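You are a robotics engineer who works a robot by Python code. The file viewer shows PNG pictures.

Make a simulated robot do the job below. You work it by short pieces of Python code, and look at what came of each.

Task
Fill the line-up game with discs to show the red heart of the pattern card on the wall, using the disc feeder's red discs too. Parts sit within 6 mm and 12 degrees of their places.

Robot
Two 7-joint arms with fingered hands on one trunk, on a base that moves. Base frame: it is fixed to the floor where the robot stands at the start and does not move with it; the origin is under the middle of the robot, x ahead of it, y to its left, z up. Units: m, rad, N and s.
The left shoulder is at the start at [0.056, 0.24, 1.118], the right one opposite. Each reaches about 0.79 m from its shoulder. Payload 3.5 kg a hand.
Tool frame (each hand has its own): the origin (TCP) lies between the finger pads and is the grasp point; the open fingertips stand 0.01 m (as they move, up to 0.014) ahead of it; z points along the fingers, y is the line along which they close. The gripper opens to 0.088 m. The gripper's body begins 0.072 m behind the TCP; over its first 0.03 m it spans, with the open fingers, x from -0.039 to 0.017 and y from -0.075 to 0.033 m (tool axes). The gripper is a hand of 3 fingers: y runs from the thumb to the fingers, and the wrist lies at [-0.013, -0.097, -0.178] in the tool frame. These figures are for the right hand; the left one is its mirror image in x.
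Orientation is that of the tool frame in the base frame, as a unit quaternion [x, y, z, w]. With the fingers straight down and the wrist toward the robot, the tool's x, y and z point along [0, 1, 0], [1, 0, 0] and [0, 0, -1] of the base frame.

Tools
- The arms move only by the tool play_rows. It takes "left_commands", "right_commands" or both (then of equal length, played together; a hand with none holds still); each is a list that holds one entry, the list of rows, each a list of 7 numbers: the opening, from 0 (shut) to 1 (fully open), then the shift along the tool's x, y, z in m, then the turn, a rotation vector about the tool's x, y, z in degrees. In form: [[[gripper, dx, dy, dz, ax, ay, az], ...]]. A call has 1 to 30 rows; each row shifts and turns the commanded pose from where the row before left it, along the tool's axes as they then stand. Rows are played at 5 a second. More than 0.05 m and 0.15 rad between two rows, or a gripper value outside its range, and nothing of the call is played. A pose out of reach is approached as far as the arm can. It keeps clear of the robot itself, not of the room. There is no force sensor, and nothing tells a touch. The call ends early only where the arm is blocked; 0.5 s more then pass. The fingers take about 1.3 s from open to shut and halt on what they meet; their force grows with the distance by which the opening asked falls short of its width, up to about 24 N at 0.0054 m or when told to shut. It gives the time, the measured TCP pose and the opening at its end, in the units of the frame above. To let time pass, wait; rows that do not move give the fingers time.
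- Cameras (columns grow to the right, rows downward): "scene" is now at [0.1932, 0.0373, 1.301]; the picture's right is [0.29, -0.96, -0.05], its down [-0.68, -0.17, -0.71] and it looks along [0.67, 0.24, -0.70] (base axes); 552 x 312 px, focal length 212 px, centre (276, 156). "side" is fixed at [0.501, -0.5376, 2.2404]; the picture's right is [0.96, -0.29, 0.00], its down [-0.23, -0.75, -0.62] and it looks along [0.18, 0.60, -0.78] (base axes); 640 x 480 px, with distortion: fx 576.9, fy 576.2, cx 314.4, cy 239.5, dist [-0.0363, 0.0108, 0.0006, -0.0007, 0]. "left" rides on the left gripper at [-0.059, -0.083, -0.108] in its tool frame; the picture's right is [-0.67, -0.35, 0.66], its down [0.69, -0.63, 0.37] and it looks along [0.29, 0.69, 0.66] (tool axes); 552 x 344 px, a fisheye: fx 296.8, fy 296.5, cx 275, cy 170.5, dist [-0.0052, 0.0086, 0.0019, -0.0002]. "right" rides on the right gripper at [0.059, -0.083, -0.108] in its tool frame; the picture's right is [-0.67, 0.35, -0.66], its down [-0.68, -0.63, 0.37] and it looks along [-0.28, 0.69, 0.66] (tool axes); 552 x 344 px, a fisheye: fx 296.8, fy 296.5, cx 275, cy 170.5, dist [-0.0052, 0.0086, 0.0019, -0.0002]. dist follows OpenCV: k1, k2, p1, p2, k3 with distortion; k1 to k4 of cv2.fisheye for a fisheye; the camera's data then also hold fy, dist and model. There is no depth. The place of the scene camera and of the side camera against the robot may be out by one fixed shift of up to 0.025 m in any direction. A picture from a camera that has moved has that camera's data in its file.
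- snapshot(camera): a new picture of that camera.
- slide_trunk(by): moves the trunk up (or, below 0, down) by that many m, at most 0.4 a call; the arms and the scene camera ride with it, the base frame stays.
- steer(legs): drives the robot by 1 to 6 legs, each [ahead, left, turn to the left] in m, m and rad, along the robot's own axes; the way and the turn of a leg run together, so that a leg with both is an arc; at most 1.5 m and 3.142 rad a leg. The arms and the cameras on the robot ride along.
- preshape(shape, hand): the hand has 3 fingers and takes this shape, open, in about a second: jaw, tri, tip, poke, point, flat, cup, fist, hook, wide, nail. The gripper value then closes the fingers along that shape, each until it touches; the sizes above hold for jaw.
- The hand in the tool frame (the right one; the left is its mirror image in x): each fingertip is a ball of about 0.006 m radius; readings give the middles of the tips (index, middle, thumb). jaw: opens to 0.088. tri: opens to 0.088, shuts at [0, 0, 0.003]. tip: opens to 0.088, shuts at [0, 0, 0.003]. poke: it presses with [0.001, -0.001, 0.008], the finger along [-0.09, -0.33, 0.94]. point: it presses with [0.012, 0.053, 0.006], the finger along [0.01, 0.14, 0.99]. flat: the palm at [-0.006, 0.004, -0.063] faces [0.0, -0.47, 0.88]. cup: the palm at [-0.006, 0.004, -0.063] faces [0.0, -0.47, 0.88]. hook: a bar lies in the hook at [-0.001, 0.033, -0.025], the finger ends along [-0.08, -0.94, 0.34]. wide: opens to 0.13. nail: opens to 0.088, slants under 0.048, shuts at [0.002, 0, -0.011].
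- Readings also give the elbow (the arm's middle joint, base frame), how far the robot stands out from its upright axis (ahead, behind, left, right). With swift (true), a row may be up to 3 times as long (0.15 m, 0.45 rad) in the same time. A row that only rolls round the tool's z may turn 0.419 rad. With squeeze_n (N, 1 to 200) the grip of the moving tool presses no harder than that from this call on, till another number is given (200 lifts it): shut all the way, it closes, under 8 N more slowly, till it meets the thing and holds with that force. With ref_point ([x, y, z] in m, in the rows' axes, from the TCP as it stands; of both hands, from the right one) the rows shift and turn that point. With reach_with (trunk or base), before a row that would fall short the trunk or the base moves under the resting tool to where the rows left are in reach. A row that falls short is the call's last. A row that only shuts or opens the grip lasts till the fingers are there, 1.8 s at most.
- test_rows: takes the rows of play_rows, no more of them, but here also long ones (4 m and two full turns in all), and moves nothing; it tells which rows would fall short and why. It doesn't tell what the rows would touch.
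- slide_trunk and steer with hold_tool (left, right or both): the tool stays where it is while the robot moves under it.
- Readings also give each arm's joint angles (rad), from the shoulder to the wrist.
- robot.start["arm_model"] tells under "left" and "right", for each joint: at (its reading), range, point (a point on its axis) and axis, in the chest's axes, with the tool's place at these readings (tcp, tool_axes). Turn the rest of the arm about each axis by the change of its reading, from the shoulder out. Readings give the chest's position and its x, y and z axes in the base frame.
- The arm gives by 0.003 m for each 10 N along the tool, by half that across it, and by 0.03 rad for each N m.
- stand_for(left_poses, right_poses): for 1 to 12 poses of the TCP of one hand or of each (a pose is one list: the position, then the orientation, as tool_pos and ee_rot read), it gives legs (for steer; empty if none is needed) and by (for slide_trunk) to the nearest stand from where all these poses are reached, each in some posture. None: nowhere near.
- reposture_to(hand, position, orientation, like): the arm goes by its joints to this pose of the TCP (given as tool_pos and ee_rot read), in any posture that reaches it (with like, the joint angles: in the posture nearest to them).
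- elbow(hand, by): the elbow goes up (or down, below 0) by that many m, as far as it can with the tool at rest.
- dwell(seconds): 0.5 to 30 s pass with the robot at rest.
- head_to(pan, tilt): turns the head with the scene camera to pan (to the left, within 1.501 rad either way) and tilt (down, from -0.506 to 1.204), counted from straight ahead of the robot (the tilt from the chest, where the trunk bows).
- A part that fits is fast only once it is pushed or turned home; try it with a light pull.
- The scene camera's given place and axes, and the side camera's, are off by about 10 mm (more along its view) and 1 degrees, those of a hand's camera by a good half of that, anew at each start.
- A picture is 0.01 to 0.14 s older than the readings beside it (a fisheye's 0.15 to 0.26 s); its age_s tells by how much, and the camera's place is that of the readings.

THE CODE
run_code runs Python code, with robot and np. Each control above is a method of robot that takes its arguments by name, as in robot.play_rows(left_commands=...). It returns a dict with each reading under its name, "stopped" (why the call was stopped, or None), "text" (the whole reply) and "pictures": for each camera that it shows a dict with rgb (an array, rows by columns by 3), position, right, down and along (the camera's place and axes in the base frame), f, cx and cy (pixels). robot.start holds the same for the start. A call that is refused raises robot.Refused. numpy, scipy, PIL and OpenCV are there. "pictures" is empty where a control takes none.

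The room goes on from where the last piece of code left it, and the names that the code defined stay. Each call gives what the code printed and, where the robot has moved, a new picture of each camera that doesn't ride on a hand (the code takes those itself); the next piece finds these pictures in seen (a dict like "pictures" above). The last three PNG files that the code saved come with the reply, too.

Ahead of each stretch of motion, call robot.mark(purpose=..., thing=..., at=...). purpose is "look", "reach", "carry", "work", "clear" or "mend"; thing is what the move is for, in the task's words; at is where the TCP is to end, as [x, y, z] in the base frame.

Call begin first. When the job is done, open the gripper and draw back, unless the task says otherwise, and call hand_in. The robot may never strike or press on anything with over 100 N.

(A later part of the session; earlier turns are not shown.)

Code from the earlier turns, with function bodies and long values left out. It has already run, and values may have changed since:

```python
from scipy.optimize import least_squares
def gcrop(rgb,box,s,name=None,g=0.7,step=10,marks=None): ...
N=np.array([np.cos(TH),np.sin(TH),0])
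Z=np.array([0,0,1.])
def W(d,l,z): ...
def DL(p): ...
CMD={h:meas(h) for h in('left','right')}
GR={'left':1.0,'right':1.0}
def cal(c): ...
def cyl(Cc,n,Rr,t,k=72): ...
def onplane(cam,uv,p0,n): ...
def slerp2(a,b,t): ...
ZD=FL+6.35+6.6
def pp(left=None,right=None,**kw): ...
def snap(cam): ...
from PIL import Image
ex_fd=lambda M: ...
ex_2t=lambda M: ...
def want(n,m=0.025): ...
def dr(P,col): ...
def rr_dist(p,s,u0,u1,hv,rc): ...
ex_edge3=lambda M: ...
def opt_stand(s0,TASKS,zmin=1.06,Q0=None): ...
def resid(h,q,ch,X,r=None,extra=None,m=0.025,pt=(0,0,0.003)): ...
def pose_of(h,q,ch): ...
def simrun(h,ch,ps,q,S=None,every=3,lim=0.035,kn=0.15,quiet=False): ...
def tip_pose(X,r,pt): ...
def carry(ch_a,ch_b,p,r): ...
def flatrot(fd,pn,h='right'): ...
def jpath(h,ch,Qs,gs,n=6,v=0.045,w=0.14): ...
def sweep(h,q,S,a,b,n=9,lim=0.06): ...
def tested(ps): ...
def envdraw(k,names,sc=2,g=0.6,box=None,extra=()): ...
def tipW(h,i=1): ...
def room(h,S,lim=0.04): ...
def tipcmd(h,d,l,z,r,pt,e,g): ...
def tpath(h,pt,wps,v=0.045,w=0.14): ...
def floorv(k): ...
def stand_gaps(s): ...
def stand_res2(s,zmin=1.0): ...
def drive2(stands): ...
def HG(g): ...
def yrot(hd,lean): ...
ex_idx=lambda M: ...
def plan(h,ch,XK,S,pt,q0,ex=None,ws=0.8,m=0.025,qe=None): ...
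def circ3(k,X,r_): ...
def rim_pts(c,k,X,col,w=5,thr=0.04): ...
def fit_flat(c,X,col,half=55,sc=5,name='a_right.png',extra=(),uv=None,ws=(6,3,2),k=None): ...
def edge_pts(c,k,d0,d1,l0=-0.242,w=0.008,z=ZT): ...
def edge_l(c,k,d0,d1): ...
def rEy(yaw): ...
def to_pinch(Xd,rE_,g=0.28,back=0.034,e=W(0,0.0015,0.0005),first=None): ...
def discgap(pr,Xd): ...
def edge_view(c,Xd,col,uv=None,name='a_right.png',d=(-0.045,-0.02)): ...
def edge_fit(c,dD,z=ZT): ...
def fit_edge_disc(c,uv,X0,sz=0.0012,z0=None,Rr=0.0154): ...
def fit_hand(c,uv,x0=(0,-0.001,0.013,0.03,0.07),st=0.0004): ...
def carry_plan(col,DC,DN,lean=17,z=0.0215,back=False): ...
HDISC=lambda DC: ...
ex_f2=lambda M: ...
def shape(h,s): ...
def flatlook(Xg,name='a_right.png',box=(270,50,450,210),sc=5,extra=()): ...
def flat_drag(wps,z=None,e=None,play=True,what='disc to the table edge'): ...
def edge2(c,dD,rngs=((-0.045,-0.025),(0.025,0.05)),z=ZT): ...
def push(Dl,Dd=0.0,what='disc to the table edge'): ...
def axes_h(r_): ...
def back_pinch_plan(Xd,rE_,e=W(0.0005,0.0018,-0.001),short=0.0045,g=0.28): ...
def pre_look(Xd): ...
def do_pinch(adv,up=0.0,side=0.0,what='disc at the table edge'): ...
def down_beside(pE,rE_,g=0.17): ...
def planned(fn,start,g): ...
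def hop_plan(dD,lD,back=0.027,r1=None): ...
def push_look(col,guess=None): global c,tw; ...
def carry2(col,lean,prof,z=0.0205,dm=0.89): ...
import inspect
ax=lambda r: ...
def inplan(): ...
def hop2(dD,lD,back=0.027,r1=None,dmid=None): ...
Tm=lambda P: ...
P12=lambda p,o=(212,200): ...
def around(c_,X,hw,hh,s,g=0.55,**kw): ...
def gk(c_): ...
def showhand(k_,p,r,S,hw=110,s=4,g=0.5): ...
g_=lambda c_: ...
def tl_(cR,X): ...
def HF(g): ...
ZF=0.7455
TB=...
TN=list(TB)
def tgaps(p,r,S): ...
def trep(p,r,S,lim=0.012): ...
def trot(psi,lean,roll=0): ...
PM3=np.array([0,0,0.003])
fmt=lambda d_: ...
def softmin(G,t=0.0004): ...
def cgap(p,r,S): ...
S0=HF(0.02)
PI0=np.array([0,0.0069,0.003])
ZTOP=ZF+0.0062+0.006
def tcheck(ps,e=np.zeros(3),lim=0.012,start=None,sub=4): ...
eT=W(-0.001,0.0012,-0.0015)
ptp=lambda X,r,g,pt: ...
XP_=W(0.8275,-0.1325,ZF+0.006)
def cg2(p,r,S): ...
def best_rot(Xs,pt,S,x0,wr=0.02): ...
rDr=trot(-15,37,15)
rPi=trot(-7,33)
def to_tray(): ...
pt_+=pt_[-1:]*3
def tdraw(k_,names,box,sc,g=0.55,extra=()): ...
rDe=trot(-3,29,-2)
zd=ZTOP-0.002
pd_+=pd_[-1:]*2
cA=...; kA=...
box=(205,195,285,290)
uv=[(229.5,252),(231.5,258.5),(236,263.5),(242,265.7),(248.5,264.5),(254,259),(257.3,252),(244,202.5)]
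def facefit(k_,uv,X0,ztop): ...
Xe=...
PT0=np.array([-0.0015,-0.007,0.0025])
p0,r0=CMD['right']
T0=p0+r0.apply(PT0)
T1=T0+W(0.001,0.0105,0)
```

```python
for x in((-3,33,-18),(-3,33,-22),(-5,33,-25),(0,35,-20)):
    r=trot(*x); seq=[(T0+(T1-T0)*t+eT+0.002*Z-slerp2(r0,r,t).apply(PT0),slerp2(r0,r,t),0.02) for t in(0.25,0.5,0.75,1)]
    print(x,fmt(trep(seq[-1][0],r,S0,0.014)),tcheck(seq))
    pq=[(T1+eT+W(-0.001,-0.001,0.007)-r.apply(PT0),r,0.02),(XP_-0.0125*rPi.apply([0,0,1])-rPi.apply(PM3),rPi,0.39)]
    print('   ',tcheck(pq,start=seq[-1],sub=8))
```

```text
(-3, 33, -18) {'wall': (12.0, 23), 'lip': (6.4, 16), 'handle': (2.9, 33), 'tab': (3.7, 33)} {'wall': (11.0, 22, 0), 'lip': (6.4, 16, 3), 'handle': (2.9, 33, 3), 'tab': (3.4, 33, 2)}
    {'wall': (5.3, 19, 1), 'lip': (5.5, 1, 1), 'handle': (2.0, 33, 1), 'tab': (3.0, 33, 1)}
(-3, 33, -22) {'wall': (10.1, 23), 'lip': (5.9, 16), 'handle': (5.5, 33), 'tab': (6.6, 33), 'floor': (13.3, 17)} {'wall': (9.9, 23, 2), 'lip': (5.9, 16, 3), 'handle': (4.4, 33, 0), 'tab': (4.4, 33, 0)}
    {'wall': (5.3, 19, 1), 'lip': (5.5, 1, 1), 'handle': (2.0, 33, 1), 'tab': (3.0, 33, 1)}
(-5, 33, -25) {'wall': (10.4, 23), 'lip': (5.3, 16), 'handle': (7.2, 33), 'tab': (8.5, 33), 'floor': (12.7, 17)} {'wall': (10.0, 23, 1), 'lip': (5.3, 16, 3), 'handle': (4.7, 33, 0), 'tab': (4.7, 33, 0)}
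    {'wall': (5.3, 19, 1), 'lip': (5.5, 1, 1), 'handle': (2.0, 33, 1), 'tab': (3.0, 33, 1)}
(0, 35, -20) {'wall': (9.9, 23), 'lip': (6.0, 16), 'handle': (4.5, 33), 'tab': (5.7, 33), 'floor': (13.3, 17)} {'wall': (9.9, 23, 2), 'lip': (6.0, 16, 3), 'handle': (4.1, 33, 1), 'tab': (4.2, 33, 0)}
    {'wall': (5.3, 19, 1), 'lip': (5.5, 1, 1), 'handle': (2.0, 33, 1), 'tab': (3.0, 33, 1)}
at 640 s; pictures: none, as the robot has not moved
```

```python
rD3=trot(-3,33,-16); T1=T0+W(0.001,0.009,0.0)
pd_=[(T0+(T1-T0)*t-slerp2(r0,rD3,t).apply(PT0),slerp2(r0,rD3,t),0.02) for t in(0.3,0.65,1)]; print(tcheck(pd_,eT+0.002*Z)); pd_+=pd_[-1:]*3
def traylook(Xe,g=0.45,box=(190,150,330,295),sc=6):
    global cA,kA
    cA=snap('right'); kA=cal(cA); print(cA['tips'][[0,2]].tolist(),'index',DL(tipW('right',0)).round(4),'thumb',DL(tipW('right',2)).round(4),fmt(trep(cA['tp'],cA['tr'],HF(GR['right']),0.01)))
    Image.fromarray(np.hstack([gcrop(cA['rgb'],box,sc,None,g=g),tdraw(kA,['wall','lip','handle'],box,sc,g=g,extra=list(cyl(Xe,Z,0.0156,0.0062)))])).save('a.png')
if tested({'right':pd_}):
    robot.mark(purpose='work',thing='cream disc: slide it away from the tray wall',at=[float(a) for a in pd_[-1][0]]); pp(right=pd_); traylook(W(0.8275,-0.132,0.7497))
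```

```text
{'wall': (11.0, 22, 0), 'lip': (6.6, 16, 2), 'handle': (3.1, 33, 2), 'tab': (3.5, 33, 1)}
right n 6 t 644.1 dlz [ 0.824  -0.1234  0.7635] err mm [-1.6  1.8  2. ] deg [-0.06 -0.06 -0.04] open 0.0009 j [ 0.22  1.25 -0.53  1.71  0.56 -0.14  0.06]
[[0.0006, 0.0072, 0.0041], [0.001, -0.0056, 0.0012]] index [ 0.8261 -0.1155  0.7619] thumb [ 0.8235 -0.1283  0.7605] {'lip': (7.5, 15), 'handle': (2.6, 33), 'tab': (3.8, 33)}
at 644 s; pictures: scene, side, a.png
```

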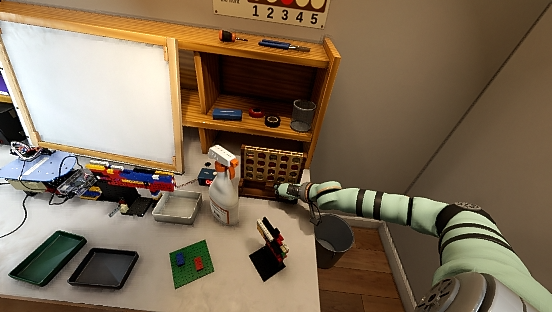

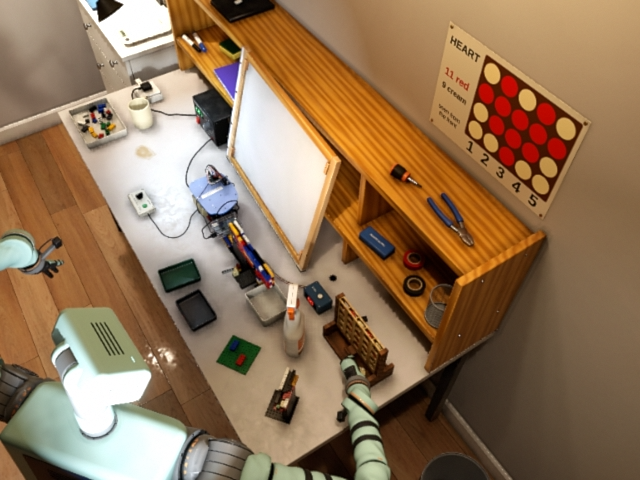

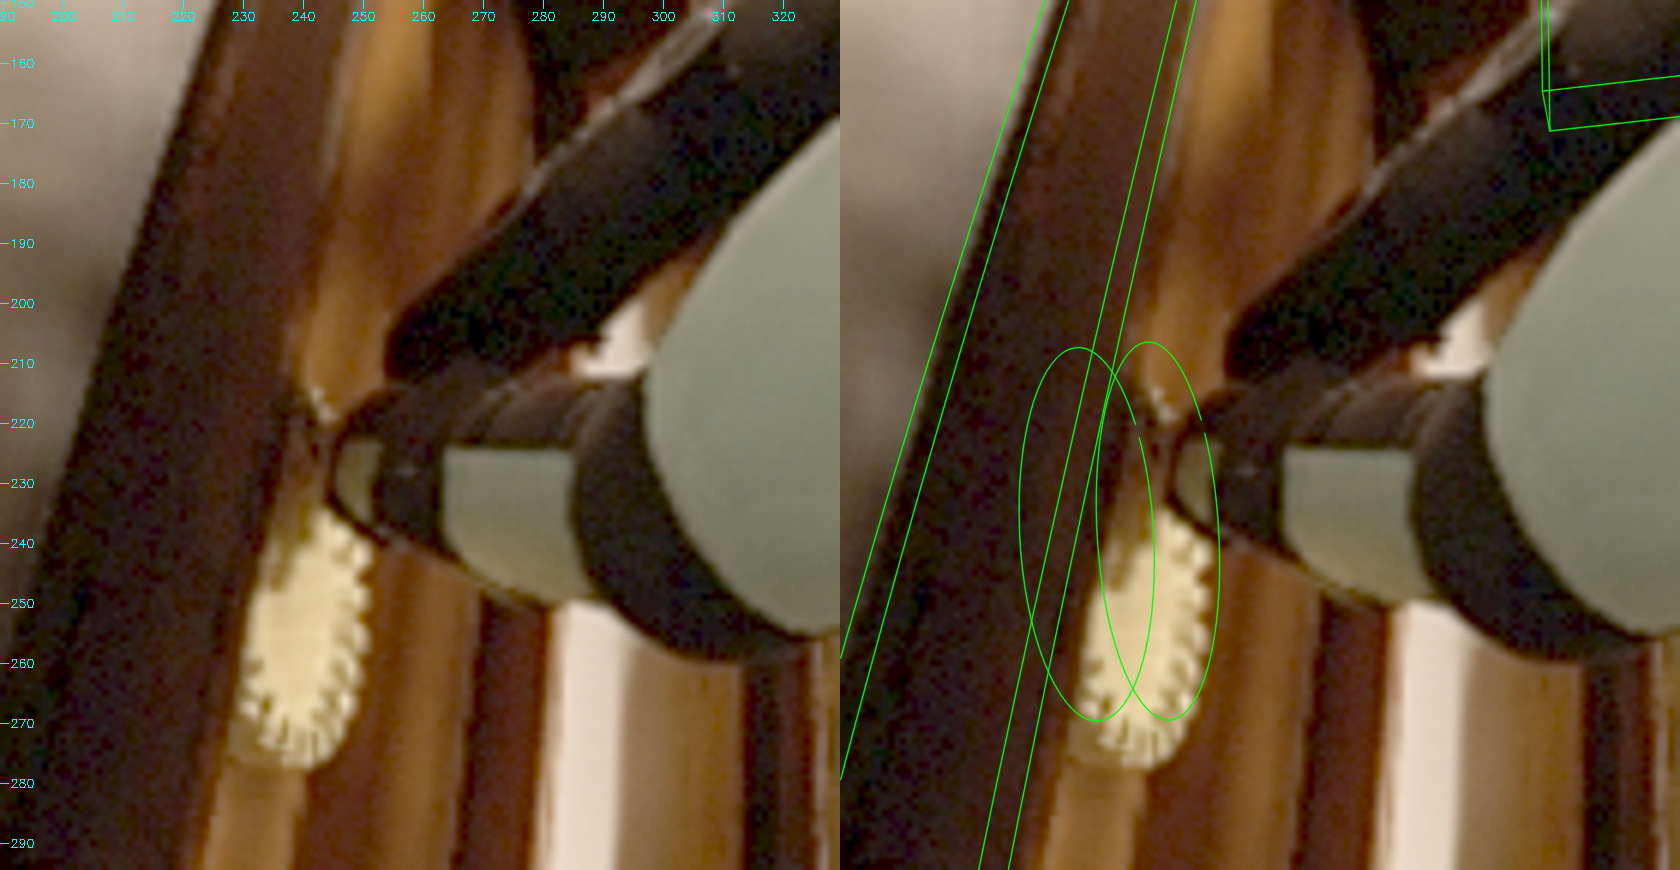

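```python
uv=[(238.5,277.7),(245,274.3),(249.5,265),(251.4,252),(251.2,242),(242,213.3),(233.5,274)]
for zt_ in(0.7505,0.7517,0.753,0.7545): Xe=facefit(kA,uv,Xe,zt_)
Image.fromarray(gcrop(cA['rgb'],(150,0,420,344),4,None,g=0.5,step=10)).save('a.png')
Image.fromarray(tdraw(kA,['wall','lip','handle','wallL','slider'],(150,0,420,344),4,g=0.5)).save('b.png')
```

```text
[ 0.8328 -0.1337] [ 1.2 -0.8 -0.2  1.1  1.6  2.3  3.1]
[ 0.8296 -0.1356] [ 0.9 -0.9 -0.2  1.   1.4  1.6  2.6]
[ 0.8261 -0.1377] [ 0.6 -1.  -0.3  0.8  1.2  1.   2.1]
[ 0.8221 -0.1401] [ 0.2 -1.  -0.3  0.7  0.9  0.2  1.6]
at 644 s; pictures: a.png, b.png
```

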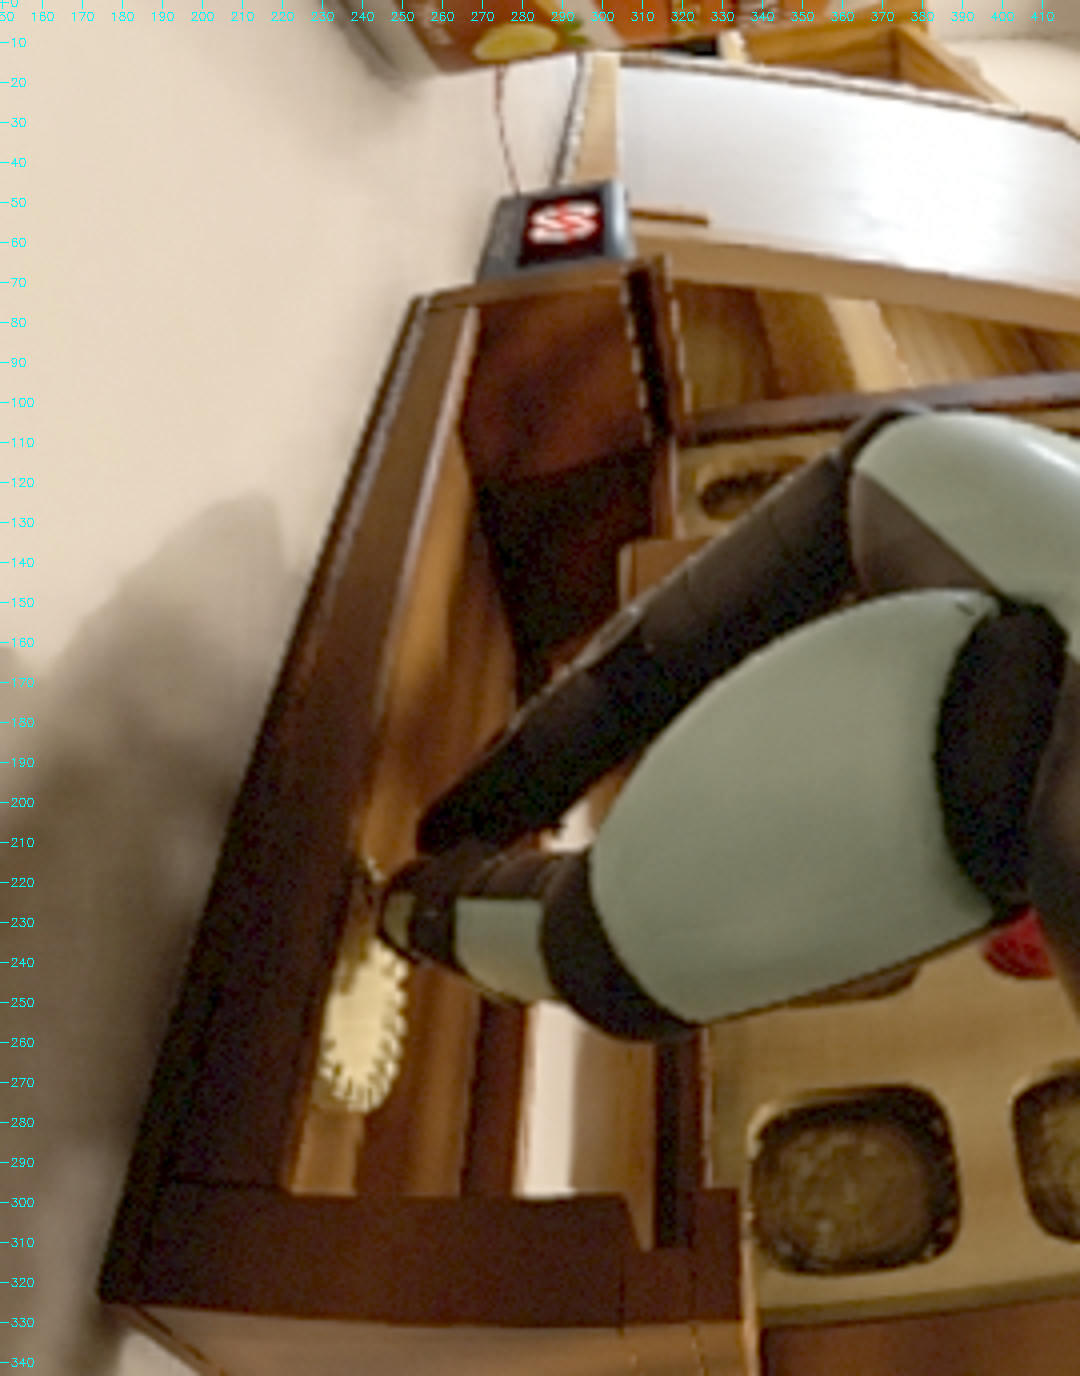

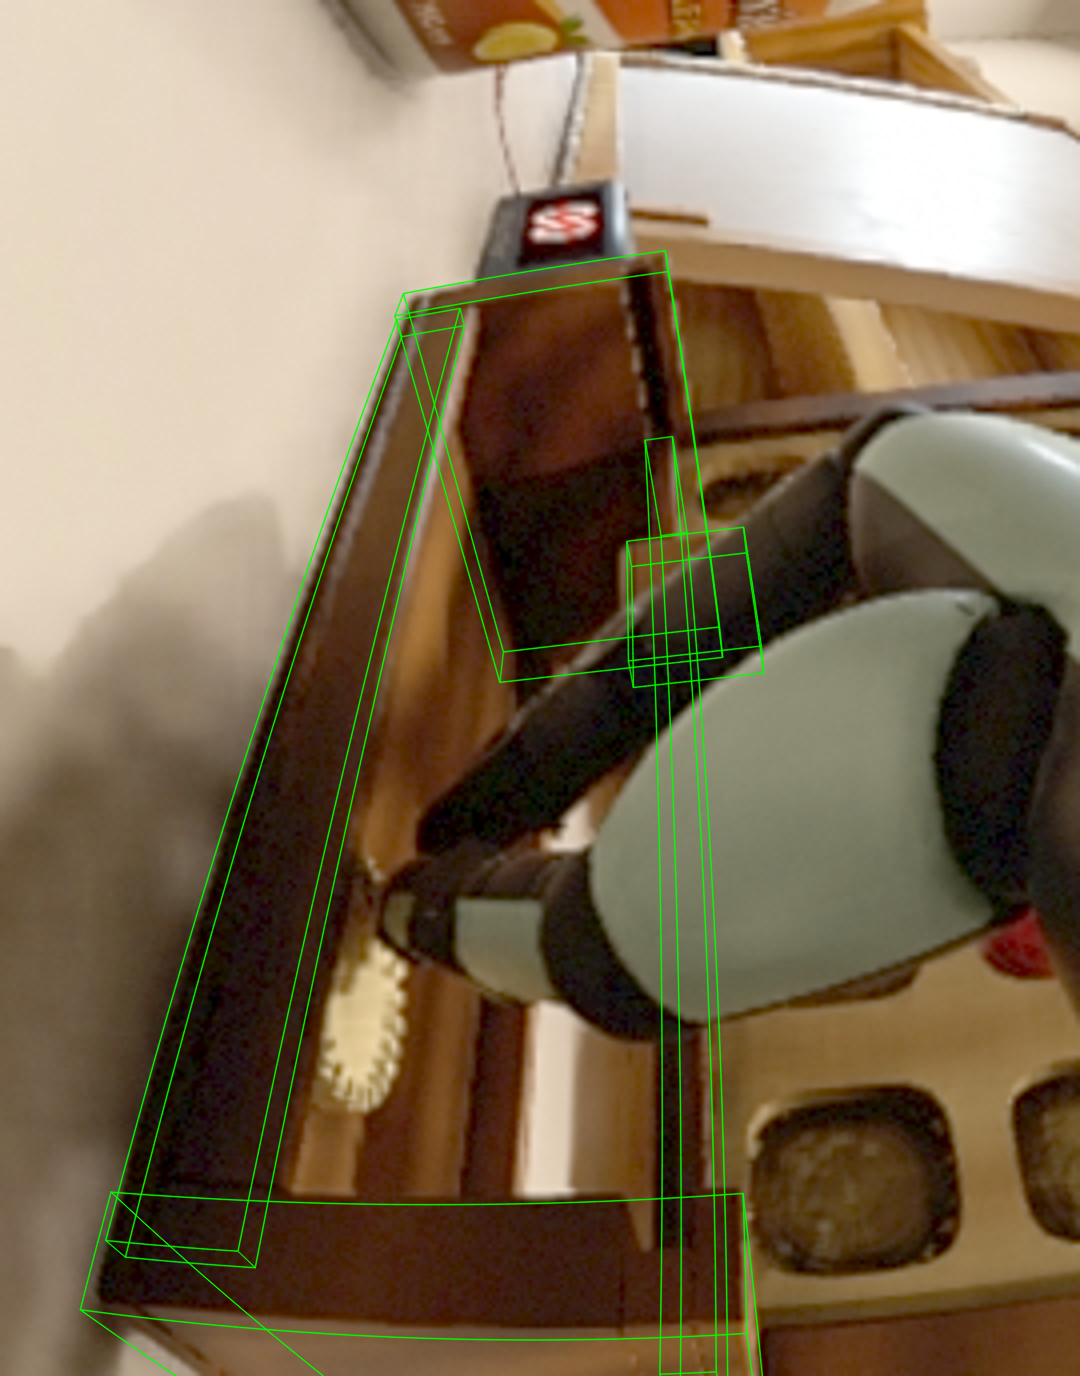

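```python
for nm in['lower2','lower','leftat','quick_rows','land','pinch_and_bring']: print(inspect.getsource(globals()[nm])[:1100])
print('ZD',ZD)
ZF=0.746; TB['wall']=((0.805,0.907),(-0.1875,-0.1755),(0.74,0.7955)); TB['lip']=((0.8062,0.8102),(-0.18,0.01),(0.74,0.7543)); TB['handle']=((0.8153,0.82),(-0.0965,-0.069),(0.784,0.802)); TB['floor']=((0.806,0.907),(-0.18,0.01),(0.70,ZF)); TBB=np.array([TB[k] for k in TN])
XD0=W(0.8262,-0.139,ZF+0.006)
for lean in(20,25,30,35,40):
    res=[]
    for psi in range(-24,9,3):
        for roll in(0,1.5,3):
            r=trot(psi,lean,roll); y=r.apply([0,1,0]); y[2]=0
            for g in(0.39,0.41):
                for sh in(0,0.001,0.002,0.003):
                    yt=0.006+0.044*g
                    if yt-sh<0.0156+0.0053: continue
                    p=XD0+sh*y+0.0007*N+0.0232*np.sin(np.radians(roll))*Z-r.apply(PM3); res.append((cgap(p,r,HF(g)),psi,roll,g,sh))
    m,psi,roll,g,sh=max(res); r=trot(psi,lean,roll); y=r.apply([0,1,0]); y[2]=0; print(lean,round(m*1000,1),psi,roll,g,sh,fmt(trep(XD0+sh*y+0.0007*N+0.0232*np.sin(np.radians(roll))*Z-r.apply(PM3),r,HF(g),0.008)))
```

```text
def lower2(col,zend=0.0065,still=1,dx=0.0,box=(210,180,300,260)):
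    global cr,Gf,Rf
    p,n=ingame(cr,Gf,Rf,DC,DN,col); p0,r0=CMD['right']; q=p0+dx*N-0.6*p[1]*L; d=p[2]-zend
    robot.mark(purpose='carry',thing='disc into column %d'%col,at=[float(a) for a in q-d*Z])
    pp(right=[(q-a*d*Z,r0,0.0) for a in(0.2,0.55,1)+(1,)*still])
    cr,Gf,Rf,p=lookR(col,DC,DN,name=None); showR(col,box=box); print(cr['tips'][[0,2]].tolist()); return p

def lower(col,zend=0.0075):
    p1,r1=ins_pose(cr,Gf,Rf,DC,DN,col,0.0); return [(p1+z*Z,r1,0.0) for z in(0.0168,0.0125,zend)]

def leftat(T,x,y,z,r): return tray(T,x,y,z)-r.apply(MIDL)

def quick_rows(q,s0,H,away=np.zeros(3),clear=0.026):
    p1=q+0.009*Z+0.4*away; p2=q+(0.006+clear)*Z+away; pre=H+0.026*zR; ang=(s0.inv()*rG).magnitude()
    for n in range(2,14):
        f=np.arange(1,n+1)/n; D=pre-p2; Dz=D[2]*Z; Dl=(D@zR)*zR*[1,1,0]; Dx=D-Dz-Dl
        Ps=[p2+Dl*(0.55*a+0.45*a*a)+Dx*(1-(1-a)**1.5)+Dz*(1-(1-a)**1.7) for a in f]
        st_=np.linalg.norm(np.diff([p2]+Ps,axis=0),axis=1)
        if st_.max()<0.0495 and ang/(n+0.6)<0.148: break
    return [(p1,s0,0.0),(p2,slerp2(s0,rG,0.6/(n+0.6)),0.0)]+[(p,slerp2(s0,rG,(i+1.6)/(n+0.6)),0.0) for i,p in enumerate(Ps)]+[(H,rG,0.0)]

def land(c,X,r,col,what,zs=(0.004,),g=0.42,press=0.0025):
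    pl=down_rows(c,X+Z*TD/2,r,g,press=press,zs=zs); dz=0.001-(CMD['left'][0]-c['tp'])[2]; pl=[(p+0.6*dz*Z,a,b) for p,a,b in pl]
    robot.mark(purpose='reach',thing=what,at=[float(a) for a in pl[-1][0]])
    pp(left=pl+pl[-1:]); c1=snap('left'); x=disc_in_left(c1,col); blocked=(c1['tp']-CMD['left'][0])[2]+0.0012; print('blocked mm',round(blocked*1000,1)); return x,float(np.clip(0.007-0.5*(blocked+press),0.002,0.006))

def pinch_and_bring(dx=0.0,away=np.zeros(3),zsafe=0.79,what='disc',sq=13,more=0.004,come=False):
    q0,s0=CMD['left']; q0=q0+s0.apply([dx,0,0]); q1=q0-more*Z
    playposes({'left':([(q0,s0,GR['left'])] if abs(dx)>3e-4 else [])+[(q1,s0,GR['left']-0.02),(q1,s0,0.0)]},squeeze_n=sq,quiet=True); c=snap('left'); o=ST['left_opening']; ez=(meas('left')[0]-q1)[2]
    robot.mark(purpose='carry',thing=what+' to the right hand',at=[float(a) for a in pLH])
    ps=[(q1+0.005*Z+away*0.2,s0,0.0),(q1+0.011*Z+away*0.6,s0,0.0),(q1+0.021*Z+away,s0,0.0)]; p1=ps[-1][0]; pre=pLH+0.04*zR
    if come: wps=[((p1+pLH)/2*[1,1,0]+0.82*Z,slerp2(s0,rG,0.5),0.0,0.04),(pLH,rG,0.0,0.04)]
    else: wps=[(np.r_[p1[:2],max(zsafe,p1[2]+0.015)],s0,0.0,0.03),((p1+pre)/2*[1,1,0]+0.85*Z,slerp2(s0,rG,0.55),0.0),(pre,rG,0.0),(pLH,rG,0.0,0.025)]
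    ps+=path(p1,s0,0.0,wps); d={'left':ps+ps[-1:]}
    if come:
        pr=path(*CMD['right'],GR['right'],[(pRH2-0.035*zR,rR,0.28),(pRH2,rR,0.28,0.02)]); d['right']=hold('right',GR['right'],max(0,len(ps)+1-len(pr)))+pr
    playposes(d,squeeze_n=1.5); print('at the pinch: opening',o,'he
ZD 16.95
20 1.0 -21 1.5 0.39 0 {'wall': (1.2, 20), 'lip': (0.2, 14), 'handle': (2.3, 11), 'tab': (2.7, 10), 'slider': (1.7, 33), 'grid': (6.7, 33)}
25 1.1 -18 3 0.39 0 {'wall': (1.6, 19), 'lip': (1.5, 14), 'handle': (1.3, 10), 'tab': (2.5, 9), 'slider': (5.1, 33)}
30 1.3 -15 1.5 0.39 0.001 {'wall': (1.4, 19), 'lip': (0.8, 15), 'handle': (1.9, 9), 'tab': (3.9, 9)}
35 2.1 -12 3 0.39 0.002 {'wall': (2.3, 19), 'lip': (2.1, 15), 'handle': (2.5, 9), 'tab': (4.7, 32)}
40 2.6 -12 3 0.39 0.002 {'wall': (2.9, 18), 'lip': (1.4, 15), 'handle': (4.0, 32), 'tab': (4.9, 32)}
at 644 s; pictures: none, as the robot has not moved
```

```python
rPi=trot(-12,35,3); yh=rPi.apply([0,1,0]); yh[2]=0; fh=np.cross(yh,Z); fh*=np.sign(fh@N)
XPi=XD0+0.0015*yh+0.0007*N+0.0012*Z; p0,r0=CMD['right']; Th=XPi+0.010*Z-0.005*fh
M0=p0+r0.apply(PM3)+eT
w=[(M0+W(-0.002,-0.002,0.0075),r0,0.02)]+[(M0+W(-0.002,-0.002,0.0075)+(Th-M0-W(-0.002,-0.002,0.0075))*a+0.002*np.sin(np.pi*a)*Z,slerp2(r0,rPi,b),g) for a,b,g in((0.45,0.33,0.14),(0.8,0.67,0.28),(1,1,0.39))]
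ph_=[ptp(X,r,g,PM3) for X,r,g in w]
for i in range(4): print(i,tcheck(ph_[i:i+1],eT,0.008,start=ph_[i-1] if i else None),'tips z',[round(DL(ph_[i][0]+eT+ph_[i][1].apply(HF(ph_[i][2])[j,:3]))[2],4) for j in(0,1)])
print(tcheck([ptp(XPi,rPi,0.39,PM3)],eT,0.008,start=ph_[-1]))
```

```text
0 {'handle': (5.1, 33, 0)} tips z [np.float64(0.767), np.float64(0.7632)]
1 {'handle': (5.3, 33, 0)} tips z [np.float64(0.7683), np.float64(0.7642)]
2 {'handle': (6.0, 33, 0), 'wall': (6.2, 19, 0), 'tab': (6.9, 33, 0), 'lip': (7.5, 1, 0)} tips z [np.float64(0.7658), np.float64(0.7637)]
3 {'wall': (3.9, 18, 0), 'lip': (6.5, 1, 0), 'handle': (2.2, 8, 0), 'tab': (4.9, 33, 0)} tips z [np.float64(0.762), np.float64(0.7644)]
{'wall': (1.8, 19, 0), 'lip': (2.1, 15, 0), 'handle': (2.0, 8, 0), 'tab': (5.1, 33, 0)}
at 644 s; pictures: none, as the robot has not moved
```

```python
ph_+=ph_[-1:]*3
if tested({'right':ph_}):
    robot.mark(purpose='reach',thing='cream disc in the catch tray',at=[float(a) for a in ptp(XPi,rPi,0.39,PM3)[0]]); pp(right=ph_); traylook(W(0.8262,-0.138,0.7495),box=(180,150,320,300))
    Image.fromarray(tdraw(kA,['wall','lip','handle','wallL','slider'],(130,0,420,344),4,g=0.5)).save('b.png')
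```

```text
right n 7 t 648.9 dlz [ 0.8192 -0.1373  0.7662] err mm [-2.5 -0.1 -1. ] deg [-0.19  0.24 -0.37] open 0.0349 j [ 0.32  1.24 -0.54  1.86  0.69 -0.8   0.24]
[[0.0, 0.0213, 0.0032], [-0.0006, -0.0236, 0.0027]] index [ 0.8252 -0.1169  0.7624] thumb [ 0.8164 -0.1609  0.7656] {'wall': (2.8, 17), 'lip': (6.2, 1), 'handle': (4.1, 7), 'tab': (6.4, 33)}
at 649 s; pictures: scene, side, a.png, b.png
```

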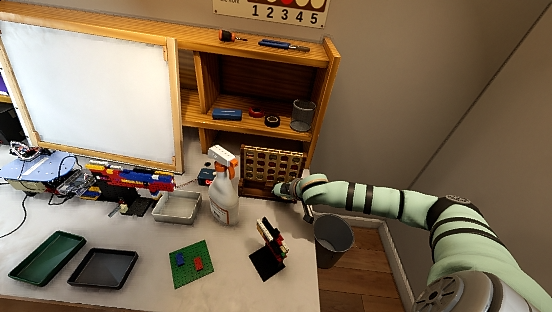

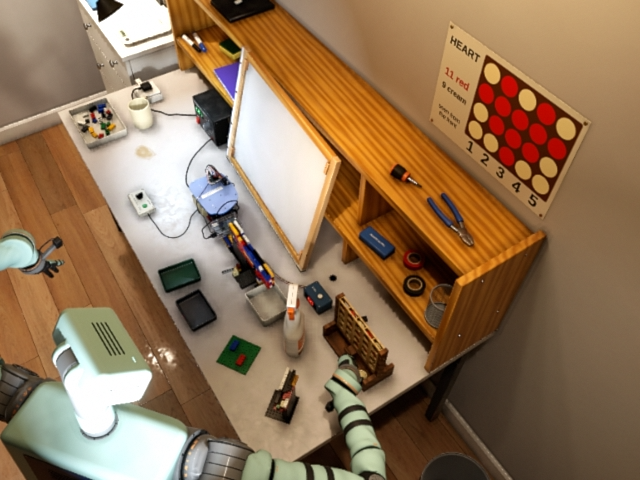

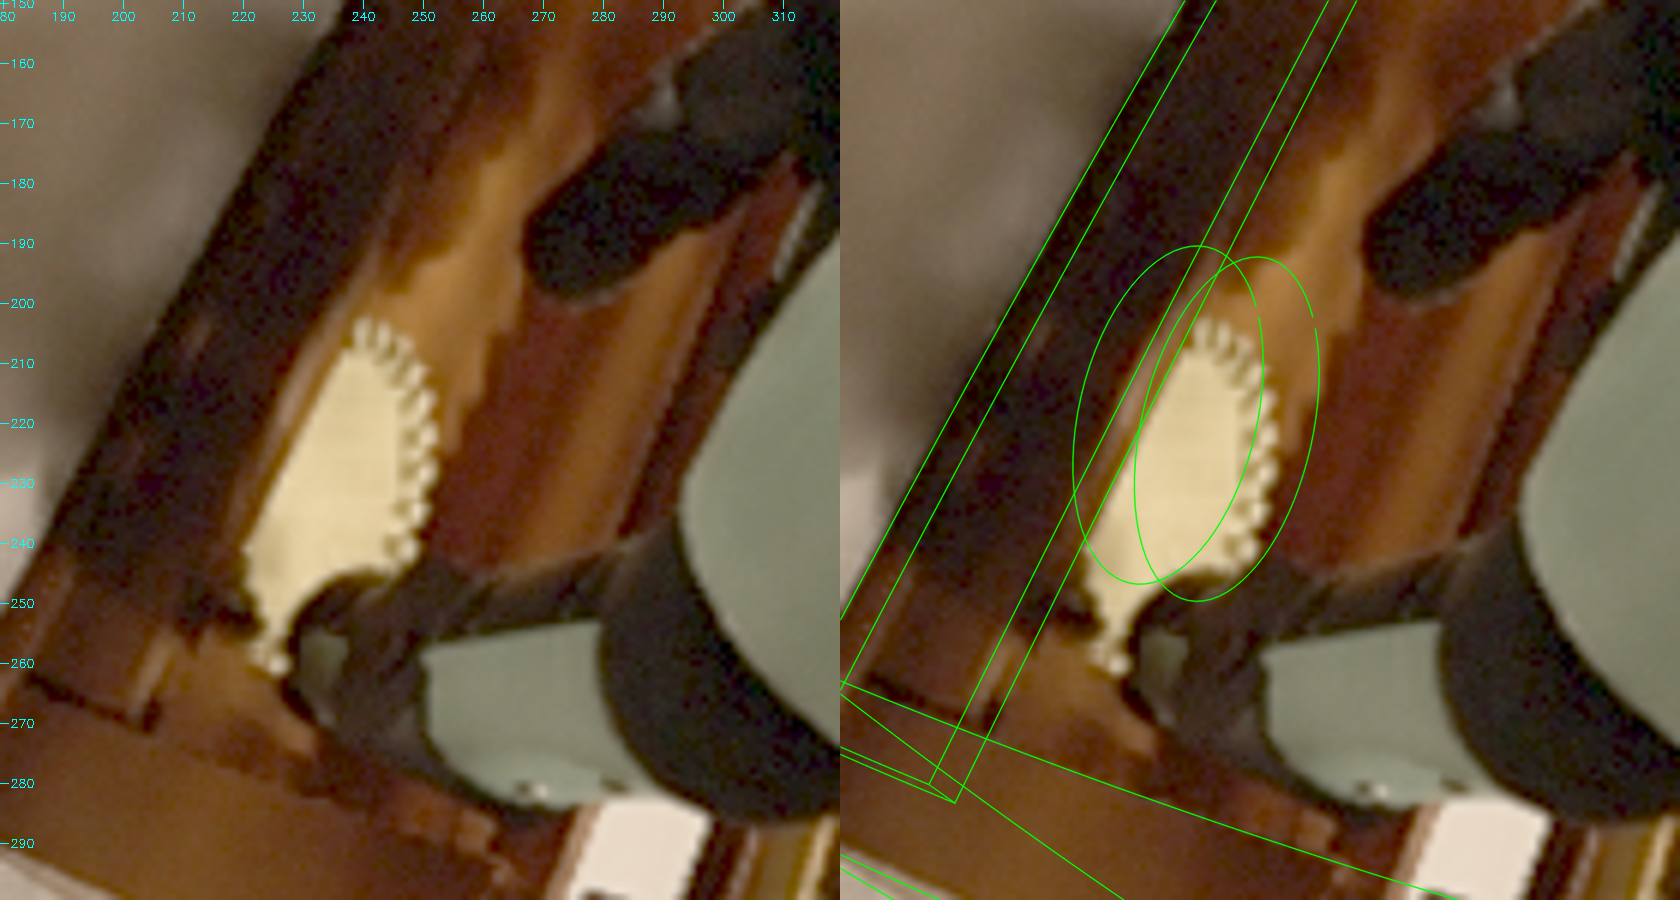

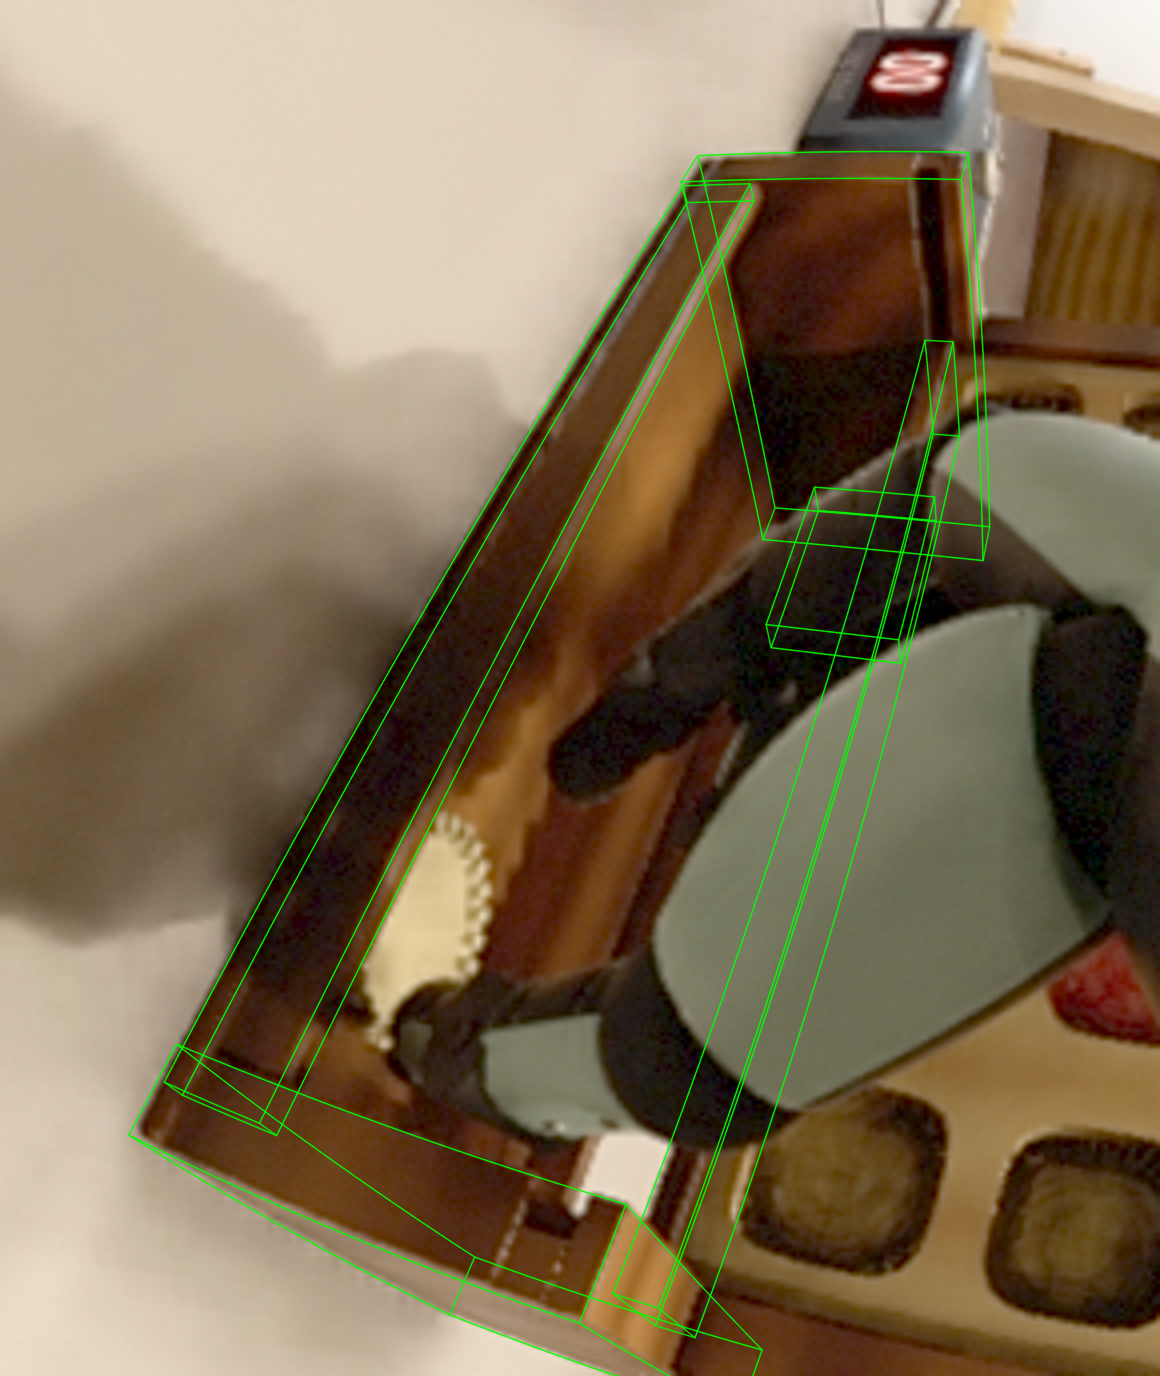

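```python
uv=[(240,202),(245.5,204.5),(250.5,211),(252.3,222),(252,231),(249.5,241.5),(225,262),(220.5,257)]
for zt_ in(0.749,0.7505,0.7517,0.753): Xe=facefit(kA,uv,Xe,zt_)
Xe=facefit(kA,uv,Xe,0.7515)
box=(200,185,280,285); Image.fromarray(np.hstack([gcrop(cA['rgb'],box,10,None,g=0.45,step=5),tdraw(kA,['wall','lip'],box,10,g=0.45,extra=list(cyl(Xe,Z,0.0156,0.0062))+[circ3(kA,tipW('right',i),0.006) for i in(0,2)])])).save('a.png')
```

```text
[ 0.8304 -0.1441] [1.9 0.9 0.8 0.5 0.9 1.  1.9 2.3]
[ 0.8279 -0.1452] [1.6 0.7 0.6 0.4 0.7 0.8 1.4 1.9]
[ 0.8258 -0.146 ] [1.3 0.5 0.4 0.2 0.6 0.7 1.1 1.5]
[ 0.8236 -0.1469] [1.1 0.3 0.3 0.1 0.5 0.5 0.7 1.1]
[ 0.8262 -0.1459] [1.4 0.5 0.5 0.3 0.6 0.7 1.2 1.6]
at 649 s; pictures: a.png
```

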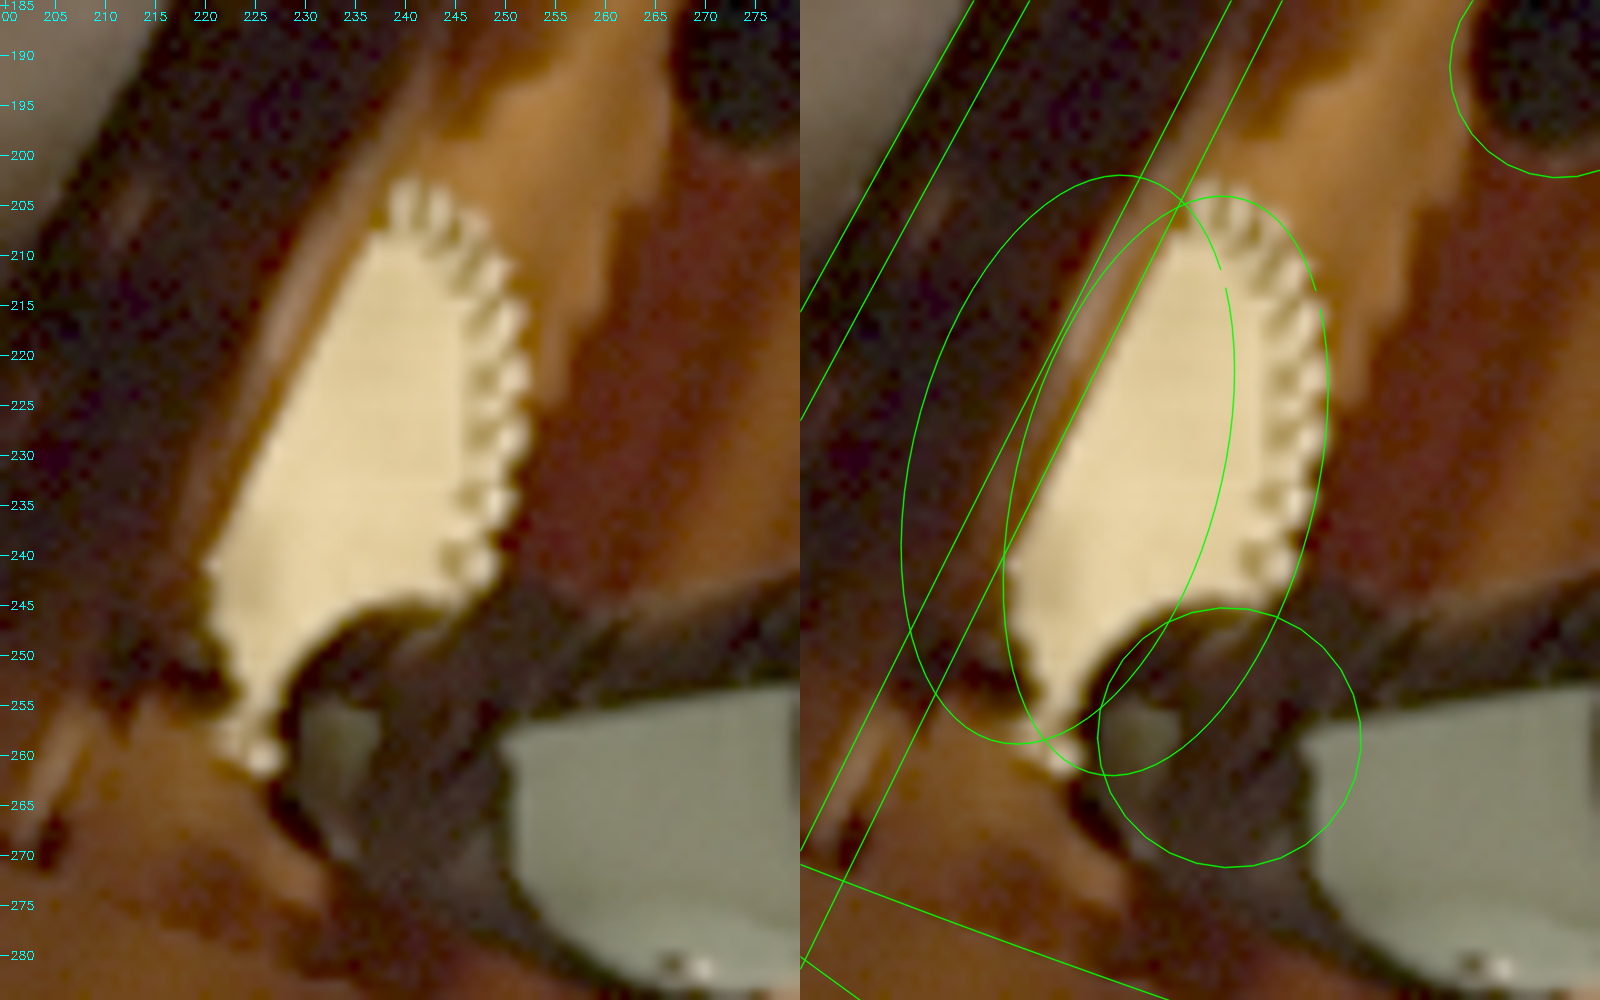

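```python
eT=W(-0.002,0.0003,-0.0012); thp=lambda g:np.array([0,-(0.0065+0.044*g),0.003])
for x in((-12,35,-5),(-15,35,-4),(-15,38,-4),(-18,38,-4)):
    r=trot(*x); a=ptp(W(0.823,-0.1565,0.7615),r,0.39,thp(0.39)); b=(a[0]-0.005*Z,r,0.39); c_=(a[0]-0.006*Z,r,0.11)
    print(x,tcheck([a,b],eT,0.008,start=(*CMD['right'],0.39)),'|',tcheck([c_],eT,0.008,start=b),'tips',[DL(c_[0]+eT+r.apply(HF(0.11)[j,:3])).round(4) for j in(0,1)])
```

```text
(-12, 35, -5) {'wall': (2.7, 19, 0), 'lip': (3.6, 15, 1), 'handle': (0.7, 8, 0), 'tab': (1.6, 7, 0)} | {'wall': (5.2, 20, 0), 'lip': (4.0, 15, 0), 'handle': (3.7, 8, 0), 'tab': (5.3, 8, 0)} tips [array([ 0.8301, -0.1229,  0.7585]), array([ 0.8257, -0.144 ,  0.7566])]
(-15, 35, -4) {'wall': (3.5, 18, 0), 'lip': (3.6, 15, 1), 'handle': (-1.0, 9, 0), 'tab': (0.2, 8, 0)} | {'wall': (6.8, 19, 0), 'lip': (4.1, 15, 0), 'handle': (2.0, 9, 0), 'tab': (3.8, 8, 0)} tips [array([ 0.8319, -0.1233,  0.7579]), array([ 0.8263, -0.1441,  0.7564])]
(-15, 38, -4) {'wall': (3.6, 18, 0), 'lip': (3.2, 15, 1), 'handle': (-1.0, 9, 0), 'tab': (0.3, 8, 0)} | {'wall': (7.4, 19, 0), 'lip': (3.6, 15, 0), 'handle': (1.9, 9, 0), 'tab': (4.2, 8, 0)} tips [array([ 0.8319, -0.1233,  0.7579]), array([ 0.8263, -0.1441,  0.7564])]
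(-18, 38, -4) {'wall': (3.8, 18, 0), 'lip': (3.1, 15, 1), 'handle': (-2.0, 9, 0), 'tab': (-0.7, 8, 0)} | {'lip': (3.7, 15, 0), 'handle': (0.8, 9, 0), 'tab': (2.4, 9, 0)} tips [array([ 0.8336, -0.1238,  0.7579]), array([ 0.827 , -0.1443,  0.7564])]
at 649 s; pictures: none, as the robot has not moved
```

```python
rD4=trot(-12,35,-5); y4=rD4.apply([0,1,0]); y4[2]=0
a=ptp(W(0.8228,-0.1565,0.7625),rD4,0.31,thp(0.31)); b=(a[0]-0.006*Z,rD4,0.31)
pd_=[a,a,b,b,(b[0]+0.002*y4-0.0004*Z,rD4,0.24),(b[0]+0.004*y4-0.0008*Z,rD4,0.17),(b[0]+0.004*y4-0.0008*Z,rD4,0.115)]
print(tcheck(pd_,eT,0.008,start=(*CMD['right'],0.39))); pd_+=pd_[-1:]*2
if tested({'right':pd_}):
    robot.mark(purpose='mend',thing='cream disc: slide it away from the tray wall',at=[float(a) for a in pd_[-1][0]]); pp(right=pd_); traylook(W(0.829,-0.134,0.7487),box=(180,150,320,300))
```

```text
{'wall': (2.6, 19, 0), 'lip': (3.4, 15, 2), 'handle': (4.2, 8, 0), 'tab': (5.3, 33, 5)}
right n 9 t 654.7 dlz [ 0.8259 -0.1311  0.7611] err mm [-2.2  2.  -0. ] deg [-0.13  0.13 -0.01] open 0.0093 j [ 0.24  1.18 -0.47  1.81  0.54 -0.62  0.25]
[[0.0, 0.0113, 0.0043], [-0.0005, -0.0106, 0.0018]] index [ 0.8307 -0.1203  0.7586] thumb [ 0.8252 -0.1417  0.759 ] {'lip': (5.9, 15), 'handle': (3.9, 32), 'tab': (3.7, 33)}
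at 655 s; pictures: scene, side, a.png
```

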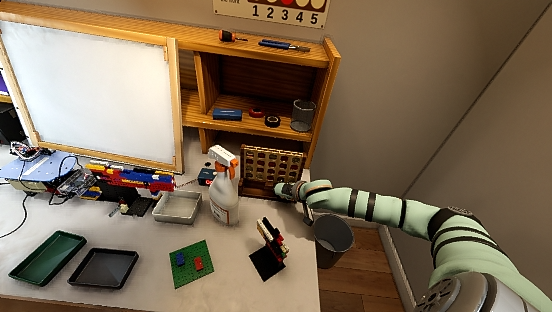

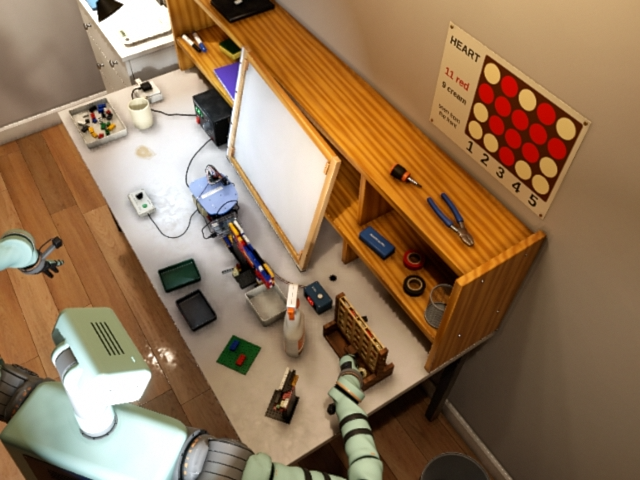

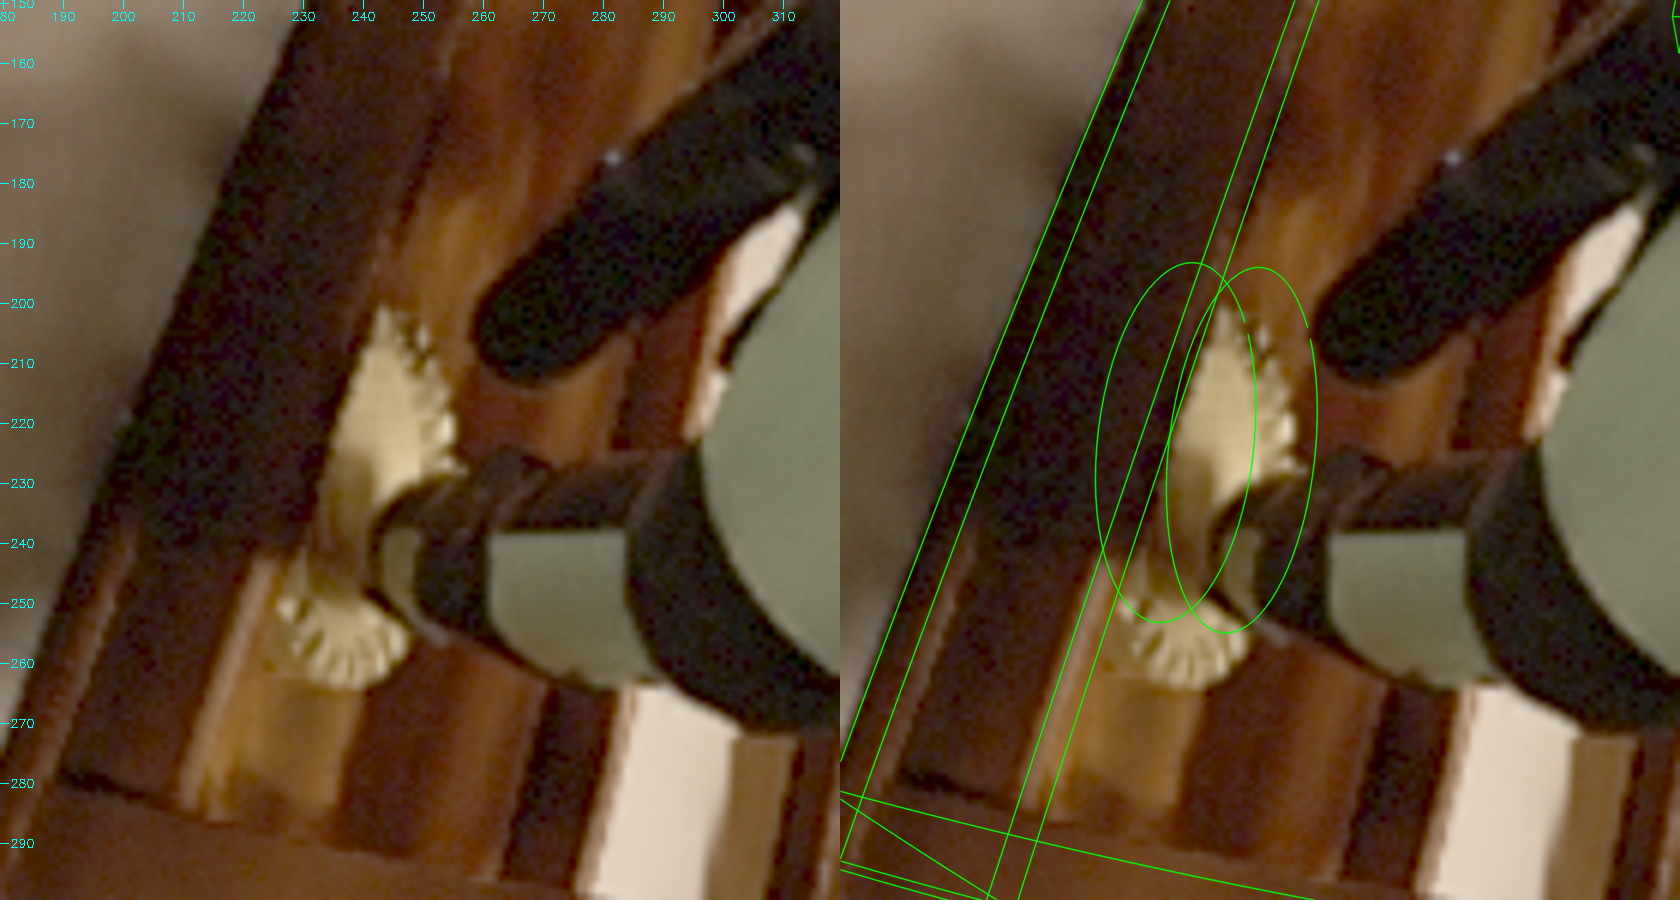

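```python
p0,r0=CMD['right']; Tt=p0+r0.apply(thp(0.115)); rD5=trot(-12,35,-9)
q=Tt-0.001*Z+0.0015*y4-rD5.apply(thp(0.115))
pd_=[(q,rD5,0.115),(q,rD5,0.115),(q-0.0005*Z,rD5,0.03)]; print(tcheck(pd_,eT+0.002*Z,0.008)); pd_+=pd_[-1:]*2
if tested({'right':pd_}):
    pp(right=pd_); traylook(W(0.827,-0.135,0.7487),box=(180,150,320,300))
```

```text
{'lip': (5.6, 16, 0), 'handle': (6.5, 33, 0), 'tab': (6.1, 33, 0)}
right n 5 t 659.3 dlz [ 0.8259 -0.1307  0.7605] err mm [-2.4  1.2  0.1] deg [-0.09  0.17  0.04] open 0.0035 j [ 0.19  1.15 -0.42  1.8   0.47 -0.53  0.26]
[[0.0014, 0.0047, 0.0019], [-0.0021, -0.0039, 0.001]] index [ 0.8269 -0.1258  0.7589] thumb [ 0.8274 -0.135   0.7603] {'lip': (5.3, 16), 'handle': (5.6, 33), 'tab': (5.3, 33)}
at 660 s; pictures: scene, side, a.png
```

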